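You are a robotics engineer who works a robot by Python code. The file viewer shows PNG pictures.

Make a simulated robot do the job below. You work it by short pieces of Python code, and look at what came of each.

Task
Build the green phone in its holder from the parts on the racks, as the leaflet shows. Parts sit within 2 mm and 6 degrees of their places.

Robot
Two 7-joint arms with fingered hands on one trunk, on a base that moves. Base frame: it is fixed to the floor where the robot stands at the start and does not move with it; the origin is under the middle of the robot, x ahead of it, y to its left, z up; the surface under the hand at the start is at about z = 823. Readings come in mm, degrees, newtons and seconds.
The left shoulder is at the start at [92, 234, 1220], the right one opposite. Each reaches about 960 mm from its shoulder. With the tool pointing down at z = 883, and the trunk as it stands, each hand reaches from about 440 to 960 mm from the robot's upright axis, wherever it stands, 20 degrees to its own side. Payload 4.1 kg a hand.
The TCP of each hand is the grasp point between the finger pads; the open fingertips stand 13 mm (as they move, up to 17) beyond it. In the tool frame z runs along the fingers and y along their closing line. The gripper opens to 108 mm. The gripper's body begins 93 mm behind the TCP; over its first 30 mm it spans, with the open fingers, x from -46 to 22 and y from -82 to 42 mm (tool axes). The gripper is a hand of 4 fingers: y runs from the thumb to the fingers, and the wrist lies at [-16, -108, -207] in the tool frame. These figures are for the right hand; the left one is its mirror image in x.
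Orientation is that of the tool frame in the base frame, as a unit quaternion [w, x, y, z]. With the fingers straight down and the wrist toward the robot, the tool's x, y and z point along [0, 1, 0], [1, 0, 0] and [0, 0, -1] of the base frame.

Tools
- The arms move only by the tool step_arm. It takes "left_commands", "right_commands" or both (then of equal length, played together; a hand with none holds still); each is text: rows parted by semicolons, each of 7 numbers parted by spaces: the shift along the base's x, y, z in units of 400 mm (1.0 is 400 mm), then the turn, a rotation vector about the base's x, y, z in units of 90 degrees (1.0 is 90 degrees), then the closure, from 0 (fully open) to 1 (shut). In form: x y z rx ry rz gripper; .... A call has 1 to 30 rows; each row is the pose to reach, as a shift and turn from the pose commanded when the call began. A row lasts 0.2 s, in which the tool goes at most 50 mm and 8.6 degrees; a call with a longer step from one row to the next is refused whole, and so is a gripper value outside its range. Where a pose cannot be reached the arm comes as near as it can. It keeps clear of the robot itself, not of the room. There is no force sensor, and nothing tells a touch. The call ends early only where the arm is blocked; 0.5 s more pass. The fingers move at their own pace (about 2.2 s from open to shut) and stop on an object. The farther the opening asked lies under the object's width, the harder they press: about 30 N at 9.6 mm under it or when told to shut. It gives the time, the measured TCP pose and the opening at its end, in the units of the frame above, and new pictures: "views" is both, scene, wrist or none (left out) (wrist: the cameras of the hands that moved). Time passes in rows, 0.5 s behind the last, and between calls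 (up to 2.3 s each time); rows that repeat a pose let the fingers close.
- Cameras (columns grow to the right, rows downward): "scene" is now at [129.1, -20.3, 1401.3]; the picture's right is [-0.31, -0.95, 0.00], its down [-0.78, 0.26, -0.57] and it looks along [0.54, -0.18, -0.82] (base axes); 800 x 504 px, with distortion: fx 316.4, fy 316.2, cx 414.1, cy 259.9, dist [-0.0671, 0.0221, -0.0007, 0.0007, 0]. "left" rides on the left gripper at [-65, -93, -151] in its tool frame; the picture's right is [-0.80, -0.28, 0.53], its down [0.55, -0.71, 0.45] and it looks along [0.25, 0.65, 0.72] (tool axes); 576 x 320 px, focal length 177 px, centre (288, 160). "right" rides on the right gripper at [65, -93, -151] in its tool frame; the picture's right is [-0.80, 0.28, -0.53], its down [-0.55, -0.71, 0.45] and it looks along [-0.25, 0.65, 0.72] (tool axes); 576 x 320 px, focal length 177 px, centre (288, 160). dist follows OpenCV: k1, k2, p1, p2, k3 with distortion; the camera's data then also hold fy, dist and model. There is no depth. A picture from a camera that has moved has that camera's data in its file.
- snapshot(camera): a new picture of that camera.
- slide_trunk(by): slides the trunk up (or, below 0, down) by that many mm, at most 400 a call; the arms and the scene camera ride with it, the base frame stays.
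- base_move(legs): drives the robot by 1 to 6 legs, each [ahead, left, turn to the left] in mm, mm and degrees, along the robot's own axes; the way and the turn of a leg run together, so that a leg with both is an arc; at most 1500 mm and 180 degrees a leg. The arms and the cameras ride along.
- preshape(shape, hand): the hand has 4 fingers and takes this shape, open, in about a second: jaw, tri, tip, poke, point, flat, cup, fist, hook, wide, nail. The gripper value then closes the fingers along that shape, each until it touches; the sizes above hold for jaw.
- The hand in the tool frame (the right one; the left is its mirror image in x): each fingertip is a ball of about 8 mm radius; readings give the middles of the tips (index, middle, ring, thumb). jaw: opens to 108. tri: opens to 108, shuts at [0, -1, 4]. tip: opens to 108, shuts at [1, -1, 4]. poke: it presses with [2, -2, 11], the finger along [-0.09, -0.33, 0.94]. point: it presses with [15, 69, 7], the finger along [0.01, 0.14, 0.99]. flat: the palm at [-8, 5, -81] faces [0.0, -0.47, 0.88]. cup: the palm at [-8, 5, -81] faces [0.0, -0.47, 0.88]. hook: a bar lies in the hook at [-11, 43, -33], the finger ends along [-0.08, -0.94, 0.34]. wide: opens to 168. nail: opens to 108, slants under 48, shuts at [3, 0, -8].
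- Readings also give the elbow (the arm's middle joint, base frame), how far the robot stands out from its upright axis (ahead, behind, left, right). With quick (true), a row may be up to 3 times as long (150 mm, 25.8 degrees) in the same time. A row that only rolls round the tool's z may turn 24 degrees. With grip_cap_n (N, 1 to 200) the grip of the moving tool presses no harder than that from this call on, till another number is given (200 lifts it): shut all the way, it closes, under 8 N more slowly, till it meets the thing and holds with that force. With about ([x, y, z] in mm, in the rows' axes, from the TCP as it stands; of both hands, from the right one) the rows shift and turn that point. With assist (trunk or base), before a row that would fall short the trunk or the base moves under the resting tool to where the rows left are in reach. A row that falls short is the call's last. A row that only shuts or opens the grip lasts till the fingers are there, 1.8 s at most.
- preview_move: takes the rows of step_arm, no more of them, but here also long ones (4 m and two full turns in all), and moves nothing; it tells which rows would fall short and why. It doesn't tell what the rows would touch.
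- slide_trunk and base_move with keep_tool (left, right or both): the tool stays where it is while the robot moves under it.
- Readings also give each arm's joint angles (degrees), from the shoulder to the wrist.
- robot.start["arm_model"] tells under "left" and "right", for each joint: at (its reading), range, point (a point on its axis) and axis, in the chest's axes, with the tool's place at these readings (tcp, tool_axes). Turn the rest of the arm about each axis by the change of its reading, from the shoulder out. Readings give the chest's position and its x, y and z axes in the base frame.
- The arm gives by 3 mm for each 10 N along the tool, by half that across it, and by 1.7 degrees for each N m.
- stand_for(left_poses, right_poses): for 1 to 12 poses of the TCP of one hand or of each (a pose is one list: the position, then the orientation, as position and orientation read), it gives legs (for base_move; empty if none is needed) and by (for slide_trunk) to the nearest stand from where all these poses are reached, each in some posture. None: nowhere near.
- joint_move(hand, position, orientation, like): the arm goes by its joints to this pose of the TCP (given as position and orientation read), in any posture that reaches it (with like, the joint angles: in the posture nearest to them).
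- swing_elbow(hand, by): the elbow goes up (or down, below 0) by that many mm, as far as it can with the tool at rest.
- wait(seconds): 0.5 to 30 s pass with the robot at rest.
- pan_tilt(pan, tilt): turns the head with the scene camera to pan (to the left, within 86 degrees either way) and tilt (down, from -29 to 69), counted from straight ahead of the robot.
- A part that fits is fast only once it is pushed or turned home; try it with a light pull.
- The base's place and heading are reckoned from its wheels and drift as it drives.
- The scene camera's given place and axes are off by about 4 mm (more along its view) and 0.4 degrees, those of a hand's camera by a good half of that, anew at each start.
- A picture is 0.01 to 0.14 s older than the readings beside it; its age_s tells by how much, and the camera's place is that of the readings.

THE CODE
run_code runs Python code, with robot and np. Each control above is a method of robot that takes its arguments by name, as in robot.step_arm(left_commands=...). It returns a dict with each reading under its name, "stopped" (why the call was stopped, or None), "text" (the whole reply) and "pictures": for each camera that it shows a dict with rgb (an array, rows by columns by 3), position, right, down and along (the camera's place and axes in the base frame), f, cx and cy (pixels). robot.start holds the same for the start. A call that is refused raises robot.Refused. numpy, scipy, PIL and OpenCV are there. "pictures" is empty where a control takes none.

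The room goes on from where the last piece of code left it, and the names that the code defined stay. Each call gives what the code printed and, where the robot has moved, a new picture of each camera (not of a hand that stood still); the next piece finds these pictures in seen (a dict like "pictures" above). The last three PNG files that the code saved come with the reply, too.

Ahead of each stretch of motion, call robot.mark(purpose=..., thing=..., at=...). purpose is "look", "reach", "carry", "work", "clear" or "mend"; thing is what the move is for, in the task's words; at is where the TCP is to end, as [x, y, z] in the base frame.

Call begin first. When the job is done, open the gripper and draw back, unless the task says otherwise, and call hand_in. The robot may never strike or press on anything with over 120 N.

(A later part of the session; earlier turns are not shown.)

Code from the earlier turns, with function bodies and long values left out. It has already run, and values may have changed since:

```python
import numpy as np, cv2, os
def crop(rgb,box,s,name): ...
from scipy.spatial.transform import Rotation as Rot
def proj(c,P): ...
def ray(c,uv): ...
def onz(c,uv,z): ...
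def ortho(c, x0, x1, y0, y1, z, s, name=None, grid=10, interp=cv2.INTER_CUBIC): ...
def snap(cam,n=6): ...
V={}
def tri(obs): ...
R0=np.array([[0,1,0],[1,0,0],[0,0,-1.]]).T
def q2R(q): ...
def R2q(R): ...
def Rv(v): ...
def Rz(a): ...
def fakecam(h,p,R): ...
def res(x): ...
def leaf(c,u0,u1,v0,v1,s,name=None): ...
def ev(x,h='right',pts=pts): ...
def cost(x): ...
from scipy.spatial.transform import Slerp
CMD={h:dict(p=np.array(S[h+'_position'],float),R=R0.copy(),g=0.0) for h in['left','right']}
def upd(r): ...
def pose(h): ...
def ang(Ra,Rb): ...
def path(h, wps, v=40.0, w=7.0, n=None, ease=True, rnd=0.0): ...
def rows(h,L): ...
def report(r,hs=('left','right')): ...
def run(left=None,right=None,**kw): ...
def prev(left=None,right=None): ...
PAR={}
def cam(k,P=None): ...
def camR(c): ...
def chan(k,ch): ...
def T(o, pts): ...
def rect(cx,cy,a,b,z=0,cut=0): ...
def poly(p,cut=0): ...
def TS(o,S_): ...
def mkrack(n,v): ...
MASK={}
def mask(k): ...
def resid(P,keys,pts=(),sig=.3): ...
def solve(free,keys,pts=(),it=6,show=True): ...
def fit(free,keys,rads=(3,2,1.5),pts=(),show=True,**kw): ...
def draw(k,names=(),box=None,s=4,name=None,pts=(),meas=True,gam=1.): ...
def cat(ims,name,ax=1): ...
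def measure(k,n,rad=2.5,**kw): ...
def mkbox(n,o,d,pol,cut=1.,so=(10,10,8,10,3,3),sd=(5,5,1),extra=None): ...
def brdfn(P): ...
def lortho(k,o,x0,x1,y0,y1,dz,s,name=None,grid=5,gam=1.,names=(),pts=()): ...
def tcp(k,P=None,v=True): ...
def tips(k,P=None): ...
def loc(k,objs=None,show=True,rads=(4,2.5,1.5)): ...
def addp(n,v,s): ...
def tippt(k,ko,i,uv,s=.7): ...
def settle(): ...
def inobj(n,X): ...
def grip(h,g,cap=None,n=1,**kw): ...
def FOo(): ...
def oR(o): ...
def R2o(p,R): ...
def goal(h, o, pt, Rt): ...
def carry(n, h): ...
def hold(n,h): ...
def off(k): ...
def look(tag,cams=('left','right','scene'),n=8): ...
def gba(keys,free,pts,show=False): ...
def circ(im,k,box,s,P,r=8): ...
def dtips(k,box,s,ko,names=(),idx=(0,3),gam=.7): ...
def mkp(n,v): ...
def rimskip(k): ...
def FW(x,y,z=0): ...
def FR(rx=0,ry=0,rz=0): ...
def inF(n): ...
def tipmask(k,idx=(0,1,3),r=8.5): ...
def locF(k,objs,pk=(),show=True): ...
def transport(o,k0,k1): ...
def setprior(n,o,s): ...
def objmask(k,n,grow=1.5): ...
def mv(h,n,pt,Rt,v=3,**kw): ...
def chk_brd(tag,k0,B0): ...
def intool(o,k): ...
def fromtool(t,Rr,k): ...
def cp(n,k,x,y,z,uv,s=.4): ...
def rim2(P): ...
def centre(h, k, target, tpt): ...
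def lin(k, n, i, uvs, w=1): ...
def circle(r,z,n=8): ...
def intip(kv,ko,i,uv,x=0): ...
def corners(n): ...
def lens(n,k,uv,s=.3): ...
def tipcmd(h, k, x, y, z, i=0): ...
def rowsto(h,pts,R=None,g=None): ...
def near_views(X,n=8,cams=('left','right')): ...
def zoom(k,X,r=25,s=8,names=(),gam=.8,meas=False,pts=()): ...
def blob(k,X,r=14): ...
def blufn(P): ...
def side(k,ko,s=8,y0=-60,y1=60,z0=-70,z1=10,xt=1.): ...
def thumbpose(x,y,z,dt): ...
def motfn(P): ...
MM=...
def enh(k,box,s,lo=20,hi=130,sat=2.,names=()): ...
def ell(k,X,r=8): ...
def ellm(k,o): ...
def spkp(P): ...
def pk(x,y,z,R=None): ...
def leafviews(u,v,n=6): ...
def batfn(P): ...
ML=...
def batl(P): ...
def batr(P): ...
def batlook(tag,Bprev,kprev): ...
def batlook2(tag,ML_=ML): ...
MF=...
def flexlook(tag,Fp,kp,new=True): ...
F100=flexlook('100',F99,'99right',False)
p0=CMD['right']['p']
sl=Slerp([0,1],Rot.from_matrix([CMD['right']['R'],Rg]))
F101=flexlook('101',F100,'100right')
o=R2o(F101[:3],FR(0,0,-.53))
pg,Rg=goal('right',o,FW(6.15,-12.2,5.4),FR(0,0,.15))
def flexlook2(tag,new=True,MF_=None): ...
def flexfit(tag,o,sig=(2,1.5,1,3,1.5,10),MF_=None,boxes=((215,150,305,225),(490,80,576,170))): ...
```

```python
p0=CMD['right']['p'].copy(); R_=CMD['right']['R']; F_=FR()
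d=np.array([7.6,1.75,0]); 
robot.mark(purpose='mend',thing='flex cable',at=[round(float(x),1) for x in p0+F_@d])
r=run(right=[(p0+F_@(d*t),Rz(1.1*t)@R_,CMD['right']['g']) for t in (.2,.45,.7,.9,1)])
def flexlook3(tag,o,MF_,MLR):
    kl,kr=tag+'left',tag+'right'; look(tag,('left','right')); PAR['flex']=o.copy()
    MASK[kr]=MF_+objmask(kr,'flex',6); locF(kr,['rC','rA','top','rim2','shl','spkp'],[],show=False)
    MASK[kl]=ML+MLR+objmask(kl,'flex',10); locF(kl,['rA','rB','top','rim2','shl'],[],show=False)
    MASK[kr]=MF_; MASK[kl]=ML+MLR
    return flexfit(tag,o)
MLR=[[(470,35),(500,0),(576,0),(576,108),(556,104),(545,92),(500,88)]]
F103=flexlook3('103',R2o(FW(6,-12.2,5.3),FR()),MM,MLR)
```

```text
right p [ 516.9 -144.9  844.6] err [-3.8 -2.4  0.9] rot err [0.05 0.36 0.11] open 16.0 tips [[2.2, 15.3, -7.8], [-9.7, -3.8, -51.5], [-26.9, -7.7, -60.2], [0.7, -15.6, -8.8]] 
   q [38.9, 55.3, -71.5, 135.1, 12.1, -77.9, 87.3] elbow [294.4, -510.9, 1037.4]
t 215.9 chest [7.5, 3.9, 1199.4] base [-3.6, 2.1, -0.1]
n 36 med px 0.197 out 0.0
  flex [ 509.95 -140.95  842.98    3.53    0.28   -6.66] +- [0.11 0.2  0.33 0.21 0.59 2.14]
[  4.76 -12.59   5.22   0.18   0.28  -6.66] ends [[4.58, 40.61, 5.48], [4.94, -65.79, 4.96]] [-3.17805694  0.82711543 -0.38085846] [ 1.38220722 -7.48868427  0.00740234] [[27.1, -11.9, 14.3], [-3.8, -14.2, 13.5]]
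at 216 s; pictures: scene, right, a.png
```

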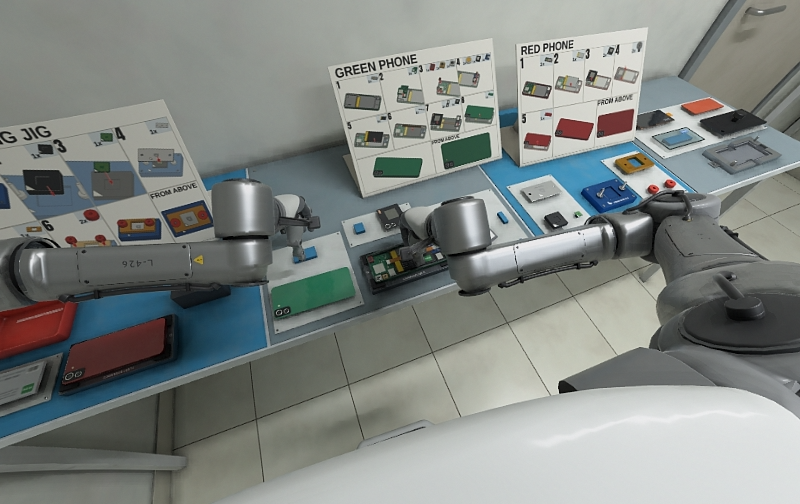

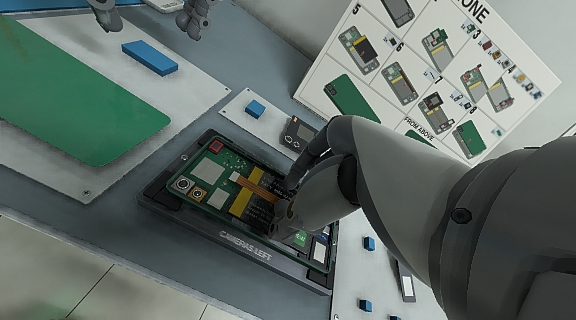

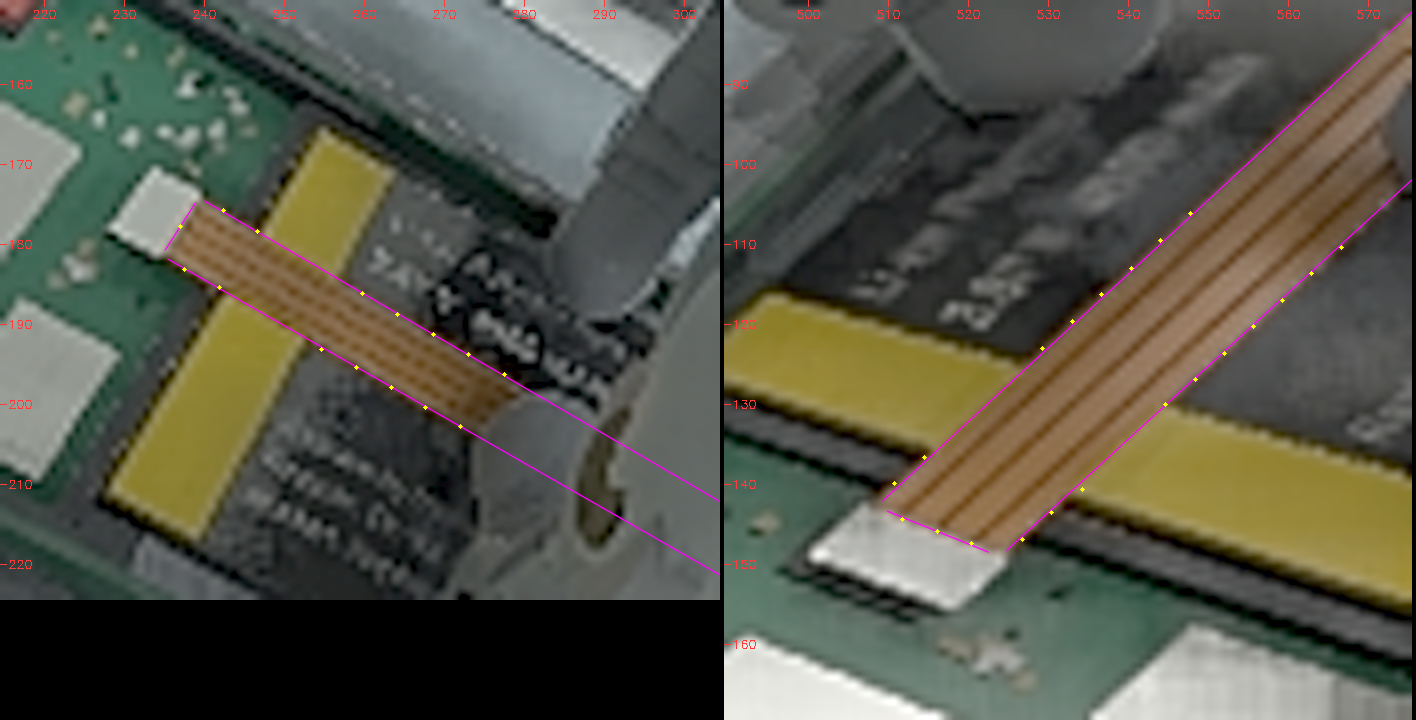

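```python
p0=CMD['right']['p'].copy()
r=run(right=rowsto('right',[p0+F_@np.array(d) for d in ([.5,.3,0],[.5,.3,.8],[.3,.2,1.8])]))
F104=flexlook3('104',R2o(FW(6,-12.2,5.8),FR()),MM,MLR)
```

```text
right p [ 519.2 -142.6  845.1] err [-1.8 -0.3 -0.4] rot err [-0.03  0.27  0.1 ] open 12.8 tips [[2.2, 15.3, -7.8], [-9.7, -3.8, -51.5], [-26.9, -7.7, -60.2], [0.7, -15.4, -8.1]] 
   q [39.0, 55.4, -71.3, 135.1, 12.3, -77.9, 87.3] elbow [294.4, -510.9, 1037.4]
t 217.0 chest [8.0, 3.9, 1199.3] base [-3.6, 2.1, -0.1]
n 37 med px 0.18 out 0.0
  flex [ 512.21 -140.6   843.2     4.01   -0.17   -6.37] +- [0.11 0.2  0.33 0.2  0.59 2.18]
[  7.03 -12.37   5.45   0.67  -0.17  -6.37] ends [[6.42, 40.82, 5.29], [7.64, -65.57, 5.61]] [-2.15651839  0.73844924 -0.98496464] [ 1.43656213 -6.58258217  1.03161478] [[28.4, -11.9, 15.5], [-2.2, -14.1, 14.0]]
at 217 s; pictures: scene, right, a.png
```

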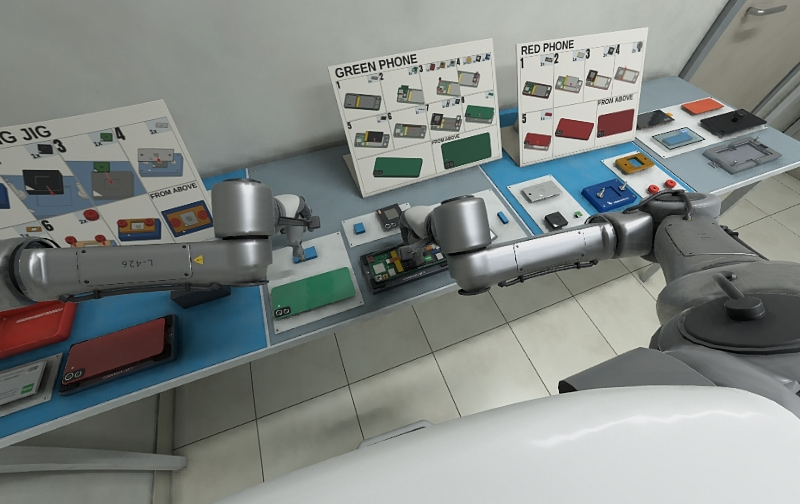

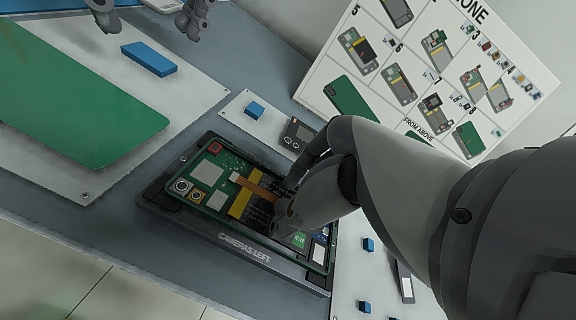

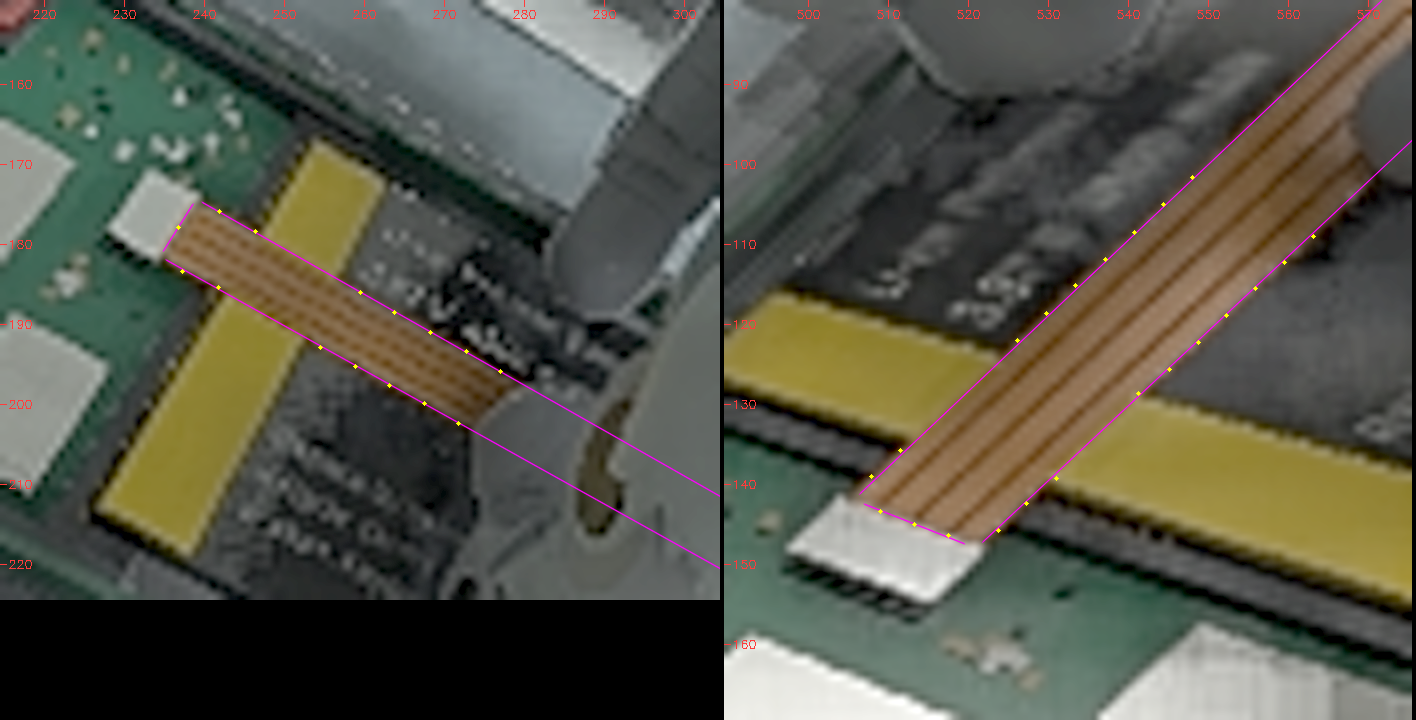

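```python
p0=CMD['right']['p'].copy()
robot.mark(purpose='clear',thing='flex cable',at=[round(float(x),1) for x in p0+[-1,0,2.5]])
r=run(right=rowsto('right',[p0+F_@np.array(d) for d in ([-.7,0,.6],[-1,0,1.5],[-1.1,0,2.5])]))
F105=flexlook3('105',R2o(FW(6.5,-12.3,5.8),FR()),MM,MLR)
```

```text
right p [ 517.6 -142.7  847.7] err [-2.3 -0.3 -0.3] rot err [-0.03  0.27  0.1 ] open 15.6 tips [[2.2, 15.3, -7.8], [-9.7, -3.8, -51.5], [-26.9, -7.7, -60.2], [1.4, -15.7, -8.7]] 
   q [39.1, 55.5, -71.3, 135.7, 12.3, -78.3, 87.3] elbow [294.4, -512.9, 1038.6]
t 218.0 chest [7.9, 3.6, 1200.0] base [-3.6, 2.1, -0.1]
n 42 med px 0.186 out 0.0
  flex [ 509.95 -140.48  846.66    3.67    0.1    -8.28] +- [0.14 0.19 0.35 0.23 0.6  1.92]
[  4.78 -12.12   8.9    0.32   0.1   -8.28] ends [[4.47, 41.08, 8.99], [5.09, -65.32, 8.81]] [-2.65472579  1.05129673 -0.7221123 ] [ 1.42917012 -7.21489427  0.28853305] [[26.8, -11.6, 18.3], [-4.2, -13.1, 17.4]]
at 218 s; pictures: scene, a.png
```

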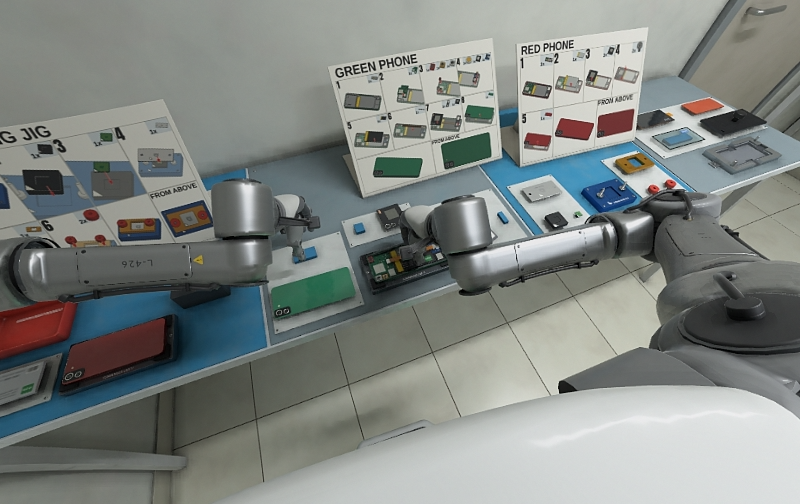

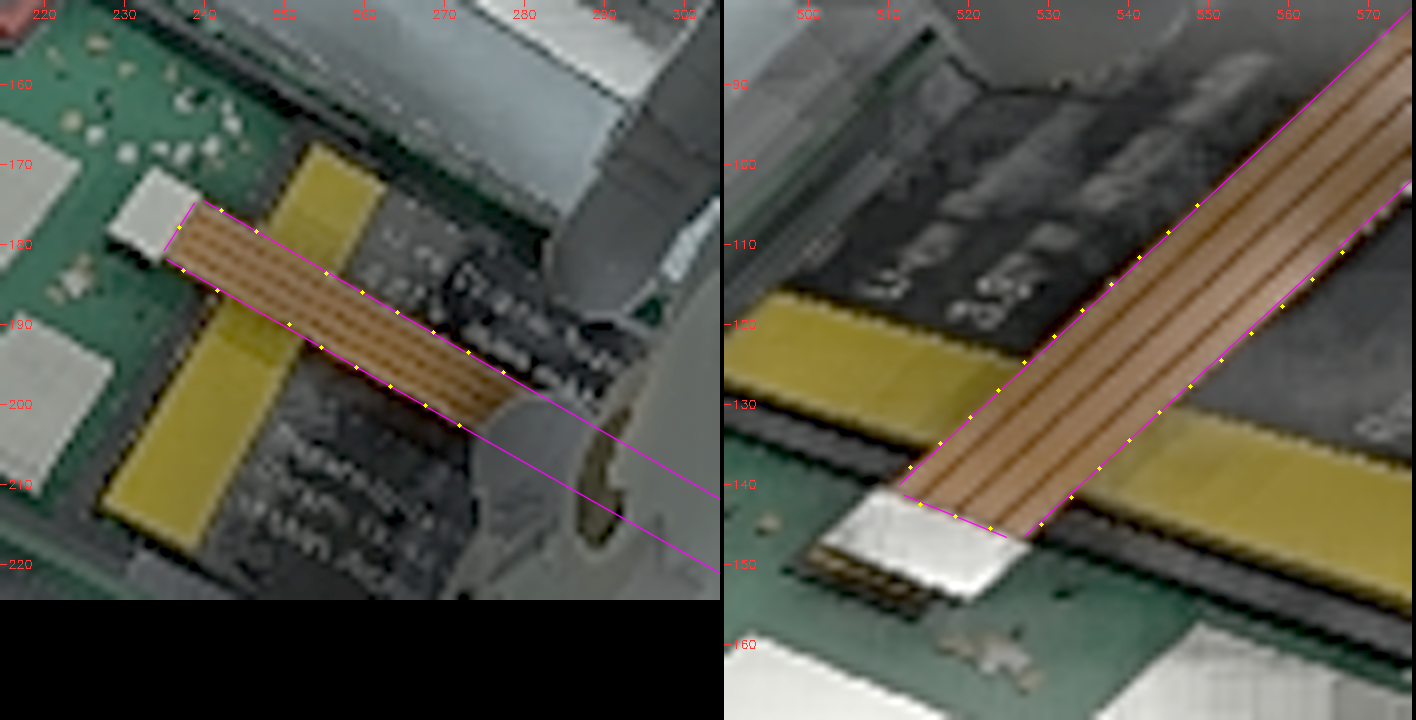

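```python
Rpt=FR()@Rz(-90)@Rv([0,-10,0])@R0; TPL=np.array([-15,68,-1.]); OFFL=np.array([-1.5,0,.8])
def pl_(x,y,z,R=None):
    R=Rpt if R is None else R
    return FW(x,y,z)-R@TPL-OFFL
print(pl_(6,41,22))
Ll=path('left',[(pl_(10,62,45),Rpt,0,30),(pl_(6,41,22),Rpt,0,12)],w=7.5,rnd=.6)
print(len(Ll)); pv=prev(left=Ll)
Ll2=Ll+[(pl_(6,41,10),Rpt,0)]; pv=prev(left=Ll2)
```

```text
[520.63873824 -19.82267651 846.16311577]
15
every row is in reach
left fingertips at the last pose, as now bent (base frame): [[511.0, -58.0, 850.0], [529.0, -57.0, 850.0], [544.0, 0.0, 905.0], [520.0, 17.0, 838.0]]
every row is in reach
left fingertips at the last pose, as now bent (base frame): [[511.0, -58.0, 838.0], [529.0, -57.0, 838.0], [544.0, 0.0, 893.0], [520.0, 17.0, 826.0]]
at 218 s; pictures: scene
```

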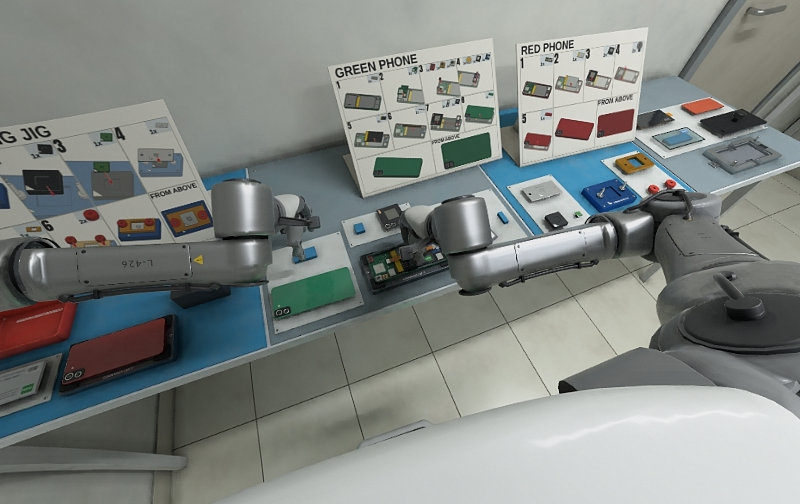

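```python
robot.mark(purpose='mend',thing='flex cable',at=[round(float(x),1) for x in pl_(6,41,13)])
r=robot.preshape(shape='point',hand='left'); upd(r); CMD['left']['g']=0; print(r['left_fingertips'])
tp_=np.array(r['left_fingertips']); 
if np.linalg.norm(tp_[0]-TPL)<8: TPL=tp_[0].astype(float)
print('tips at the hover',inobj('frm',pl_(6,41,24)+OFFL+tp_@Rpt.T).round(1).tolist())
Ll=path('left',[(pl_(10,62,47),Rpt,0,30),(pl_(6,41,24),Rpt,0,12)],w=7.5,rnd=.6)
p0=CMD['right']['p'].copy(); R_=CMD['right']['R']; gr=CMD['right']['g']
Lr=[(p0,R_,gr)]*(len(Ll)-5)+[(p0+F_@np.array(d),Rz(-.2)@R_,gr) for d in ([.6,0,-.5],[1.1,0,-1.4],[1.2,0,-2.3],[1.2,0,-3.0],[1.2,0,-3.2])]
pv=prev(left=Ll,right=Lr)
```

```text
[[-15.2, 71.6, -1.2], [11.0, -9.1, -55.0], [26.7, -11.9, -62.7], [-11.1, 37.7, -30.0]]
tips at the hover [[6.0, 41.0, 24.0], [32.2, 129.8, 63.0], [47.9, 133.9, 70.1], [10.1, 79.4, 46.5]]
every row is in reach
left fingertips at the last pose, as now bent (base frame): [[507.0, -87.0, 862.0], [528.0, 2.0, 901.0], [544.0, 8.0, 909.0], [509.0, -49.0, 884.0]]
right fingertips at the last pose, as now bent (base frame): [[533.0, -141.0, 854.0], [513.0, -158.0, 895.0], [510.0, -176.0, 902.0], [504.0, -144.0, 853.0]]
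at 220 s; pictures: scene, left
```

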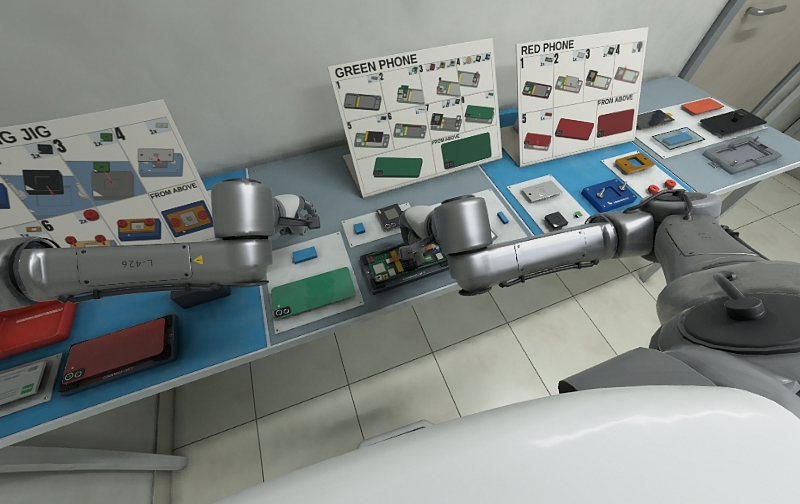

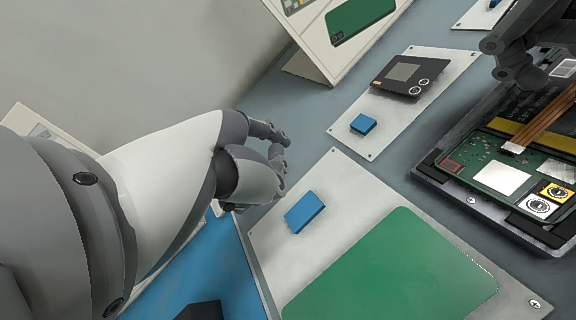

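```python
r=run(left=Ll,right=Lr)
look('106'); 
cat([draw('106right',[],(190,100,330,240),6,gam=.6),draw('106left',[],(230,70,400,210),6,gam=.6)],'a.png');
```

```text
left p [519.1 -15.6 848.8] err [-1.5  0.7  1.5] rot err [-0.1  -0.05  0.11] open 103.8 tips [[-15.1, 68.6, 0.0], [9.3, -8.0, -61.1], [27.2, -11.1, -68.2], [-12.0, 33.6, -28.7]] 
   q [83.1, 46.7, -111.3, 116.4, 45.4, -7.9, 29.8] elbow [433.4, 404.5, 1215.4]
right p [ 519.  -143.7  845.1] err [-2.1 -1.4  0.3] rot err [-0.02  0.28  0.14] open 14.8 tips [[2.2, 15.3, -7.8], [-9.7, -3.8, -51.5], [-26.9, -7.7, -60.2], [0.7, -16.1, -9.0]] 
   q [38.8, 55.2, -71.3, 135.2, 12.0, -78.0, 87.2] elbow [290.5, -512.2, 1036.9]
t 223.1 chest [7.9, 3.5, 1200.1] base [-3.6, 2.1, -0.1]
at 223 s; pictures: scene, right, left, a.png
```

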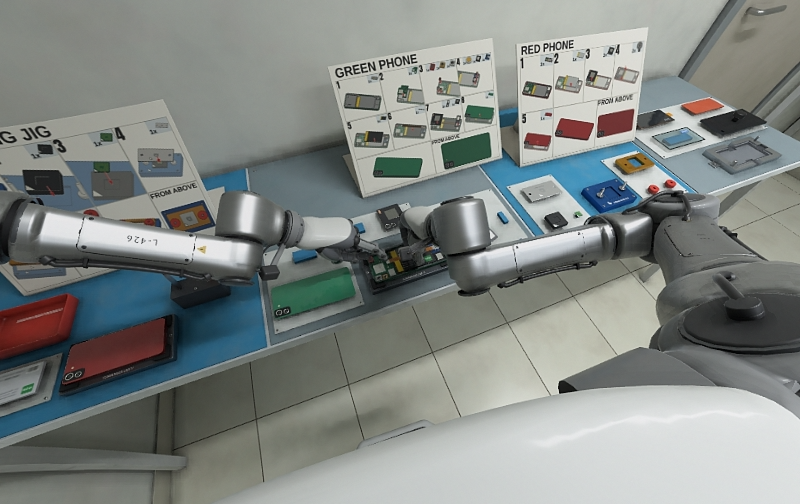

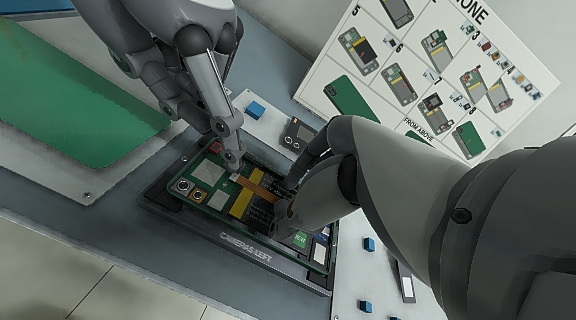

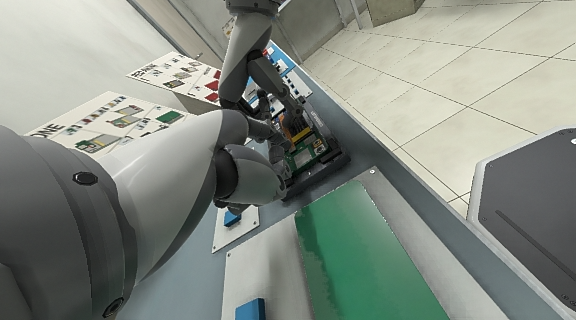

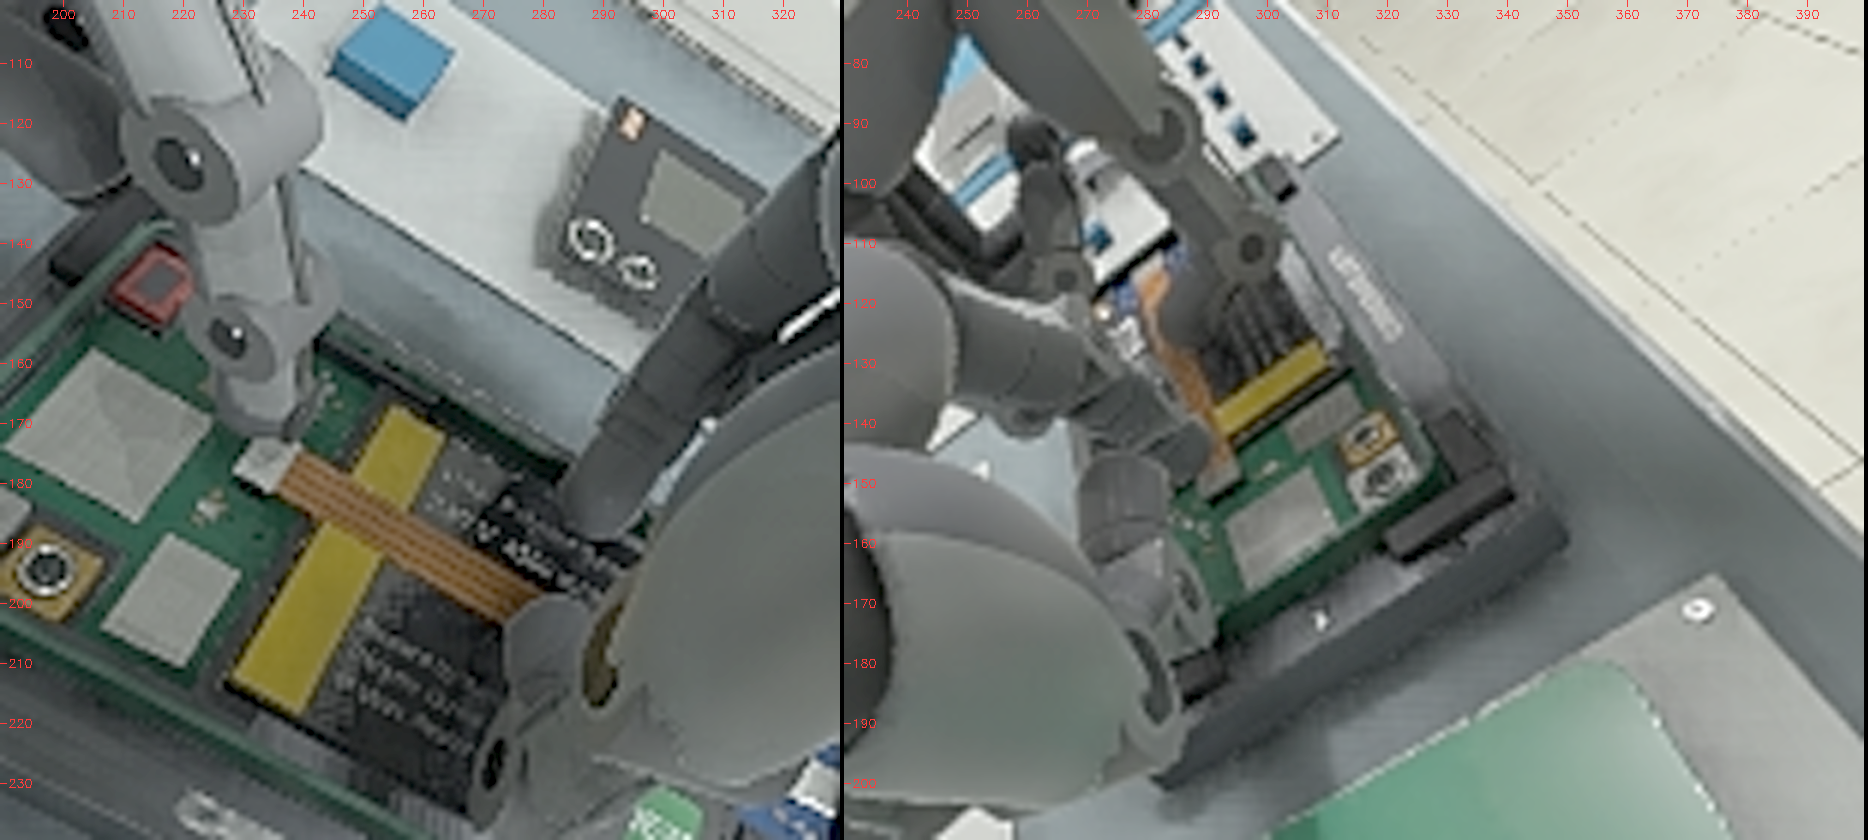

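```python
MLf=[[(95,0),(245,0),(240,60),(232,100),(246,120),(247,165),(238,172),(226,172),(205,135),(165,120),(120,75)]]
MLP=[[(0,90),(150,140),(215,108),(215,60),(225,0),(290,0),(275,50),(300,95),(303,115),(291,122),(288,130),(281,118),(279,122),(292,140),(290,150),(285,160),(293,175),(287,198),(240,215),(215,212),(150,280),(130,320),(0,320)]]
def flexlook4(tag,o,new=True,MF_=None,ML_=None):
    kl,kr=tag+'left',tag+'right'; MF_=MF_ or MM+MLf; ML_=ML_ or MLP
    if new: look(tag,('left','right'))
    PAR['flex']=o.copy()
    MASK[kr]=MF_+objmask(kr,'flex',5); locF(kr,['rC','rA','top','rim2','shl','spkp'],[],show=False)
    MASK[kl]=ML_+objmask(kl,'flex',3); locF(kl,['rA','back','rim2','shl','rC'],[],show=False)
    MASK[kr]=MF_; MASK[kl]=ML_
    setprior('flex',o,[2,1.5,.25,3,.3,1]); fit(['flex'],[(kr,'flexe')],rads=(3,2,1.2),thr=3,chunk=5)
    print(inF('flex'),'ends',inobj('frm',T(PAR['flex'],[[0,53.2,0],[0,-53.2,0]])).round(2).tolist(),'R off',off(kr).round(1),inobj('frm',tips(kr)[[0,3]]).round(1).tolist(),'L off',off(kl).round(1),inobj('frm',tips(kl)[0]).round(1))
    cat([draw(kr,['flexe'],(215,140,305,225),8,gam=.6,pts=tips(kl)[[0]]),draw(kl,['flexe','rim2','shl'],(260,100,345,185),8,gam=.6,pts=tips(kl)[[0]])],'a.png')
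    return PAR['flex'].copy()
F106=flexlook4('106',R2o(FW(6.1,-12.2,5.4),FR(0,-5,0)),False)
```

```text
n 15 med px 0.142 out 0.0
  flex [ 510.88 -140.22  843.19    3.18    0.03   -5.72] +- [0.24 0.28 0.25 0.43 0.3  0.92]
[  5.73 -11.91   5.43  -0.16   0.03  -5.72] ends [[5.88, 41.29, 5.46], [5.58, -65.11, 5.41]] R off [-3.   1.5 -0.5] [[27.7, -11.1, 15.4], [-3.7, -13.4, 14.6]] L off [-0.9  1.9  0.7] [[ 7.  45.6 22.2]]
at 223 s; pictures: a.png
```

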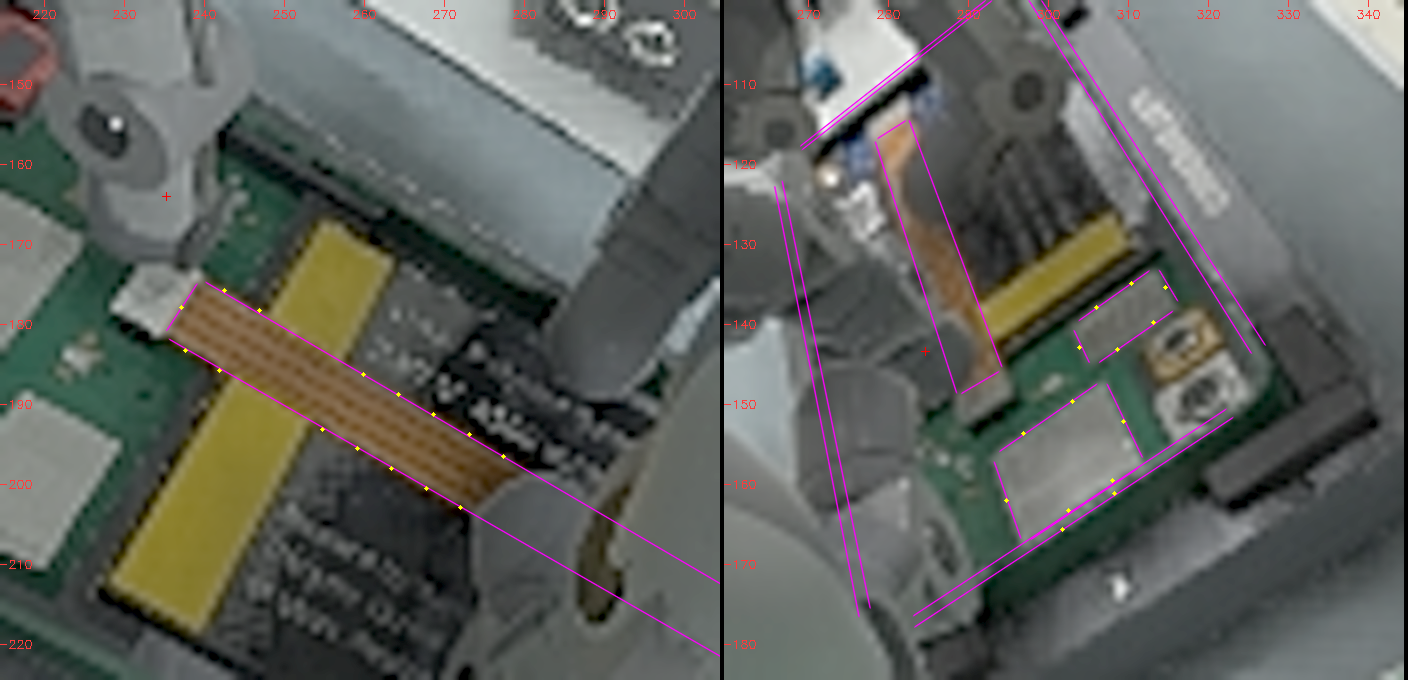

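```python
k='106left'; tp0=inobj('frm',tips(k)[0])[0]
def lt(x,y,z): return V[k]['cmd']+F_@(np.array([x,y,z])-tp0)
robot.mark(purpose='work',thing='flex cable',at=[round(float(x),1) for x in lt(6,40.5,9.5)])
p0=CMD['right']['p'].copy(); R_=CMD['right']['R']
Ll=rowsto('left',[lt(6.4,42.5,20.5),lt(6,40.7,18),lt(6,40.5,15.5),lt(6,40.5,13.5),lt(6,40.5,11.3),lt(6,40.5,9.7)])
Lr=rowsto('right',[p0+F_@np.array([.4,-.2,-.7])])
r=run(left=Ll,right=Lr)
MLf=[[(95,0),(245,0),(240,60),(232,100),(246,120),(247,165),(243,177),(236,184),(224,180),(205,140),(165,125),(120,75)]]
MLP=[[(0,90),(150,140),(215,108),(215,60),(225,0),(290,0),(275,50),(300,95),(303,115),(291,122),(288,130),(281,118),(279,122),(292,140),(290,150),(285,160),(293,175),(287,198),(240,215),(215,212),(150,280),(130,320),(0,320)]]
F107=flexlook4('107',R2o(FW(6.1,-12.2,5.3),FR(0,-4,0)))
```

```text
left p [517.5 -23.2 838.6] err [-2.4 -1.8  3.8] rot err [-0.34  0.07  0.21] open 0.0 tips [[-15.0, 68.8, -0.4], [9.3, -8.0, -61.1], [27.2, -11.1, -68.2], [-12.0, 33.6, -28.7]] 
   q [80.8, 45.5, -110.0, 115.1, 44.4, -8.5, 29.6] elbow [434.9, 403.8, 1202.1]
right p [ 519.4 -143.2  845. ] err [-2.1 -0.7  0.9] rot err [-0.03  0.27  0.3 ] open 14.4 tips [[2.2, 15.3, -7.8], [-9.7, -3.8, -51.5], [-26.9, -7.7, -60.2], [0.5, -14.4, -9.4]] 
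   q [38.9, 55.2, -71.3, 135.0, 12.1, -77.9, 87.2] elbow [290.5, -512.2, 1036.9]
t 224.8 chest [7.5, 3.6, 1200.1] base [-3.6, 2.1, -0.1]
n 11 med px 0.133 out 0.0
  flex [ 511.78 -140.46  843.07    3.76    0.     -4.28] +- [0.3  1.5  0.25 0.56 0.3  0.93]
[  6.61 -12.21   5.32   0.41   0.    -4.28] ends [[6.23, 40.99, 5.32], [6.99, -65.41, 5.32]] R off [-2.9  1.6 -0.2] [[28.1, -11.2, 14.9], [-1.5, -13.7, 14.6]] L off [-1.4  0.9  2. ] [[ 5.7 39.4 11.7]]
at 225 s; pictures: scene, left, a.png
```

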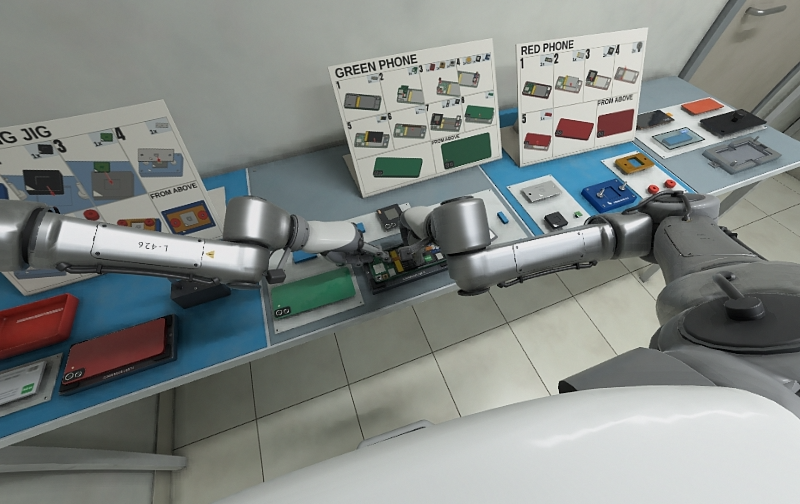

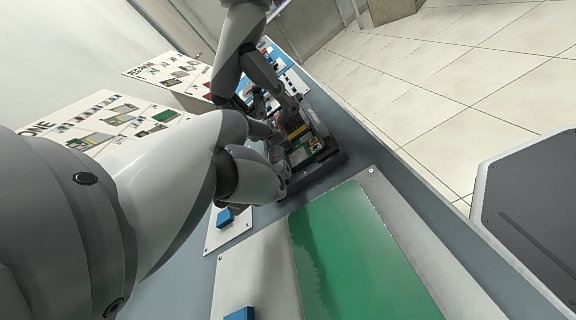

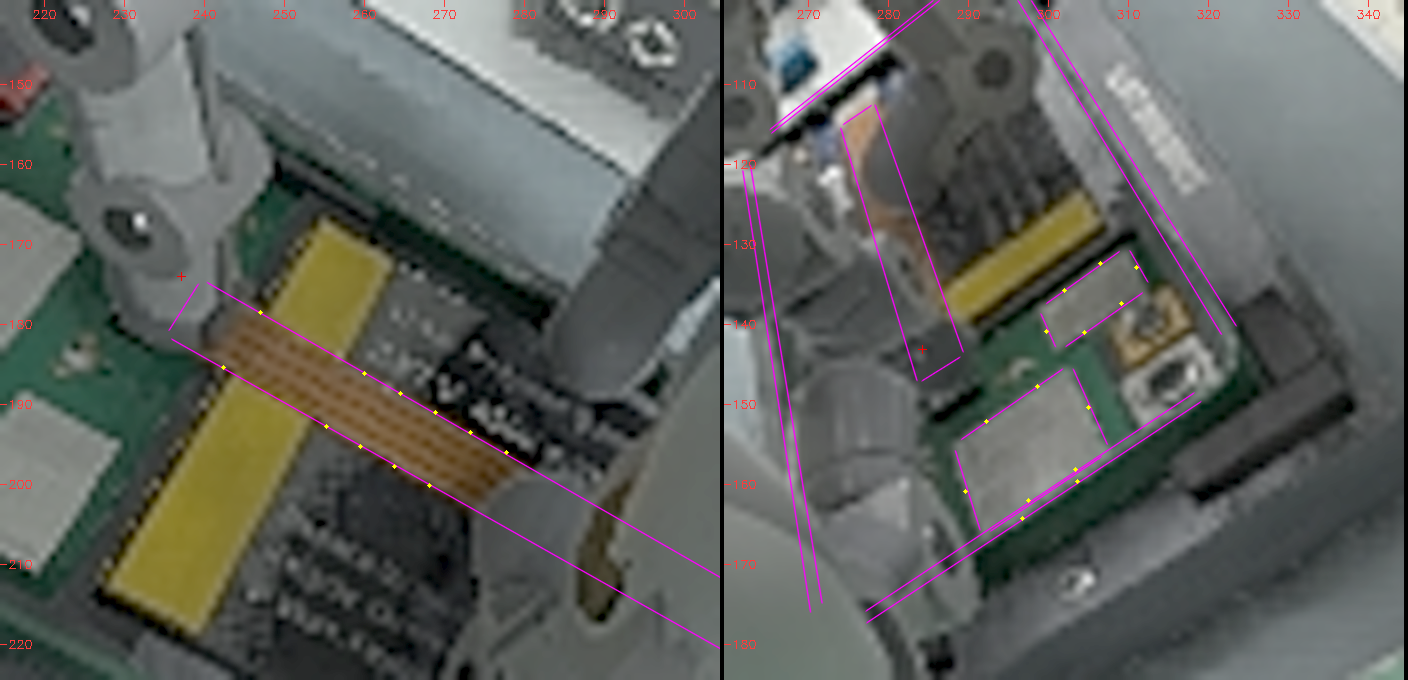

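```python
pl0=CMD['left']['p'].copy(); p0=CMD['right']['p'].copy()
Ll=rowsto('left',[pl0+F_@np.array(d) for d in ([0,.2,-1.5],[0,.4,-3.0])])
Lr=rowsto('right',[p0,p0,p0]+[p0+F_@np.array(d) for d in ([-.2,-2,.1],[-.7,-4.5,.2],[-1.4,-7,.2],[-2.3,-9.5,.2],[-3.4,-12,.2],[-5,-14,.2],[-7,-15,.3])])
robot.mark(purpose='clear',thing='flex cable',at=[round(float(x),1) for x in Lr[-1][0]])
r=run(left=Ll,right=Lr)
look('108',('left','right'))
cat([draw('108right',[],(190,110,320,240),6,gam=.6),draw('108left',[],(240,80,345,185),7,gam=.6)],'b.png');
```

```text
left p [517.1 -23.9 835.2] err [-2.8 -2.9  3.4] rot err [-0.91  0.17  0.2 ] open 0.0 tips [[-14.4, 69.1, -1.2], [9.3, -8.0, -61.1], [27.2, -11.1, -68.2], [-12.0, 33.6, -28.7]] 
   q [80.3, 45.5, -109.8, 114.8, 44.2, -7.9, 29.4] elbow [435.4, 405.0, 1196.7]
right p [ 512.9 -159.5  845. ] err [-2.5 -1.6  0.6] rot err [-0.02  0.28  0.14] open 15.2 tips [[2.2, 15.3, -7.8], [-9.7, -3.8, -51.5], [-26.9, -7.7, -60.2], [0.7, -15.6, -9.1]] 
   q [37.2, 57.8, -70.6, 136.2, 11.7, -76.3, 86.8] elbow [278.0, -529.1, 1040.3]
t 227.1 chest [7.4, 3.4, 1200.1] base [-3.6, 2.1, -0.1]
at 227 s; pictures: scene, right, b.png
```

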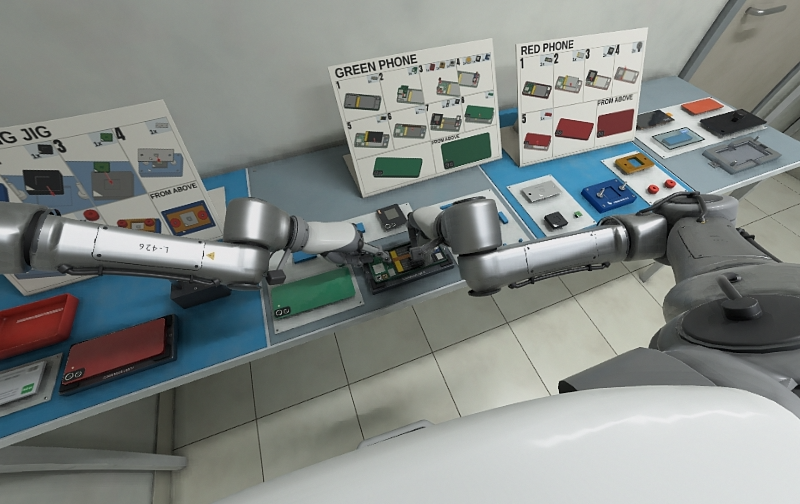

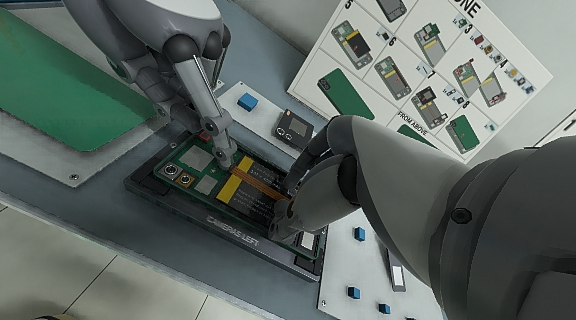

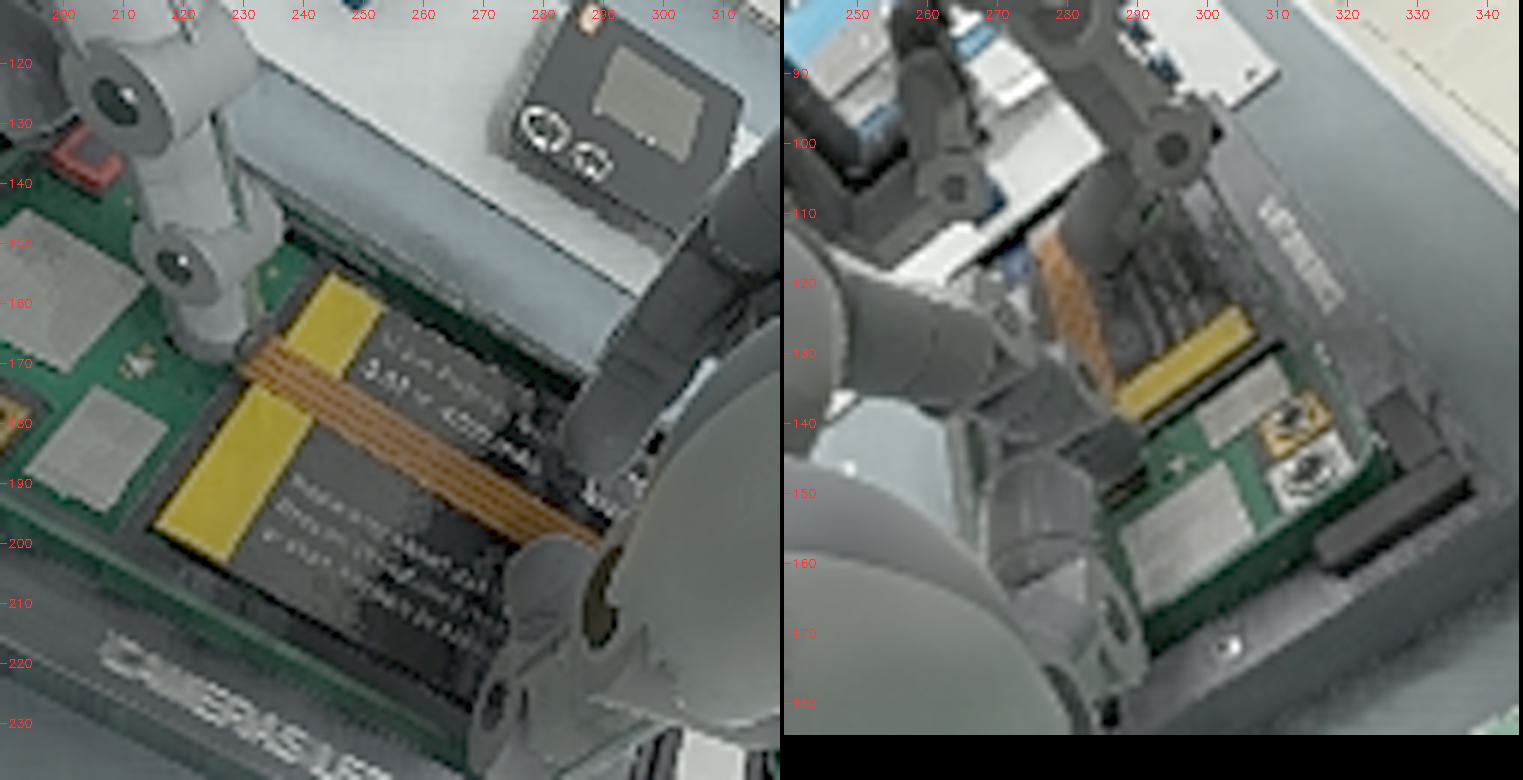

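```python
MLf=[[(85,0),(235,0),(232,60),(222,95),(235,115),(237,155),(232,168),(226,173),(215,168),(195,132),(155,120),(110,70)]]
MLP=[[(0,90),(150,140),(215,108),(215,60),(225,0),(290,0),(275,50),(303,95),(300,108),(291,116),(286,121),(279,116),(277,122),(292,140),(290,150),(285,160),(293,175),(287,198),(240,215),(215,212),(150,280),(130,320),(0,320)]]
F108=flexlook4('108',R2o(FW(6.1,-12.2,5.2),FR()),False)
```

```text
n 18 med px 0.199 out 0.0
  flex [ 509.85 -140.51  843.      2.15    0.02   -1.49] +- [0.2  1.5  0.25 0.42 0.3  0.89]
[  4.68 -12.15   5.24  -1.2    0.02  -1.49] ends [[5.79, 41.04, 5.26], [3.57, -65.33, 5.22]] R off [-2.8  0.6 -0.4] [[21.3, -27.2, 15.1], [-9.6, -29.5, 14.5]] L off [-1.3 -0.4  3.3] [[ 6.1 38.6 11.6]]
at 227 s; pictures: a.png
```

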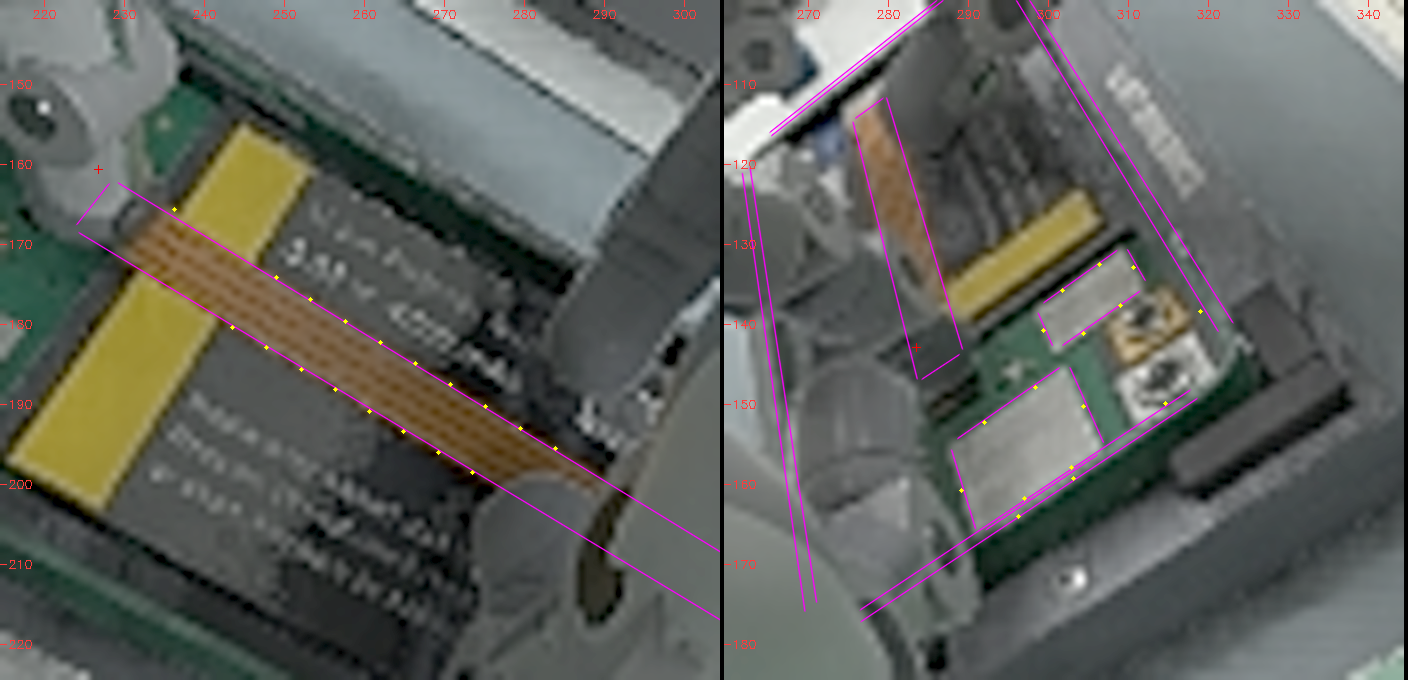

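```python
pl0=CMD['left']['p'].copy(); p0=CMD['right']['p'].copy()
Ll=rowsto('left',[pl0+F_@np.array([0,.5,1.5])])
Lr=rowsto('right',[p0+F_@np.array(d) for d in ([1.8,0,-.2],[3.6,0,-.4],[4.8,0,-.4],[5.4,0,-.4])])
robot.mark(purpose='mend',thing='flex cable',at=[round(float(x),1) for x in Lr[-1][0]])
r=run(left=Ll,right=Lr)
MLf=[[(85,0),(235,0),(232,60),(222,95),(235,115),(237,155),(232,172),(224,179),(212,174),(192,135),(150,125),(110,70)]]
F109=flexlook4('109',R2o(FW(5.6,-12.2,5.2),FR(0,0,-.5)))
```

```text
left p [517.  -22.  839.3] err [-2.9 -1.5  6. ] rot err [-0.91  0.18  0.32] open 103.9 tips [[-14.7, 66.1, 0.1], [9.3, -8.0, -61.1], [27.2, -11.1, -68.2], [-12.0, 33.6, -28.7]] 
   q [80.5, 45.6, -109.9, 114.9, 44.3, -7.8, 29.4] elbow [436.9, 402.9, 1197.7]
right p [ 518.1 -158.7  844.5] err [-2.7 -1.1  0.5] rot err [-0.19  0.28  0.14] open 14.7 tips [[2.2, 15.3, -7.8], [-9.7, -3.8, -51.5], [-26.9, -7.7, -60.2], [1.1, -15.3, -8.8]] 
   q [37.6, 57.7, -70.4, 135.5, 12.3, -75.8, 86.5] elbow [280.8, -522.6, 1043.0]
t 228.2 chest [8.9, 1.6, 1200.3] base [-3.6, 2.1, -0.1]
n 18 med px 0.176 out 0.0
  flex [ 512.14 -140.45  843.02    4.68   -0.     -1.36] +- [0.22 1.5  0.25 0.42 0.3  0.89]
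[  6.97 -12.22   5.27   1.33  -0.    -1.36] ends [[5.74, 40.97, 5.26], [8.21, -65.4, 5.27]] R off [-3.1  0.3 -0.2] [[26.2, -27.5, 14.8], [-4.3, -29.4, 14.0]] L off [-1.1 -0.6  3.5] [[ 6.1 41.5 11.5]]
at 228 s; pictures: scene, right, left, a.png
```

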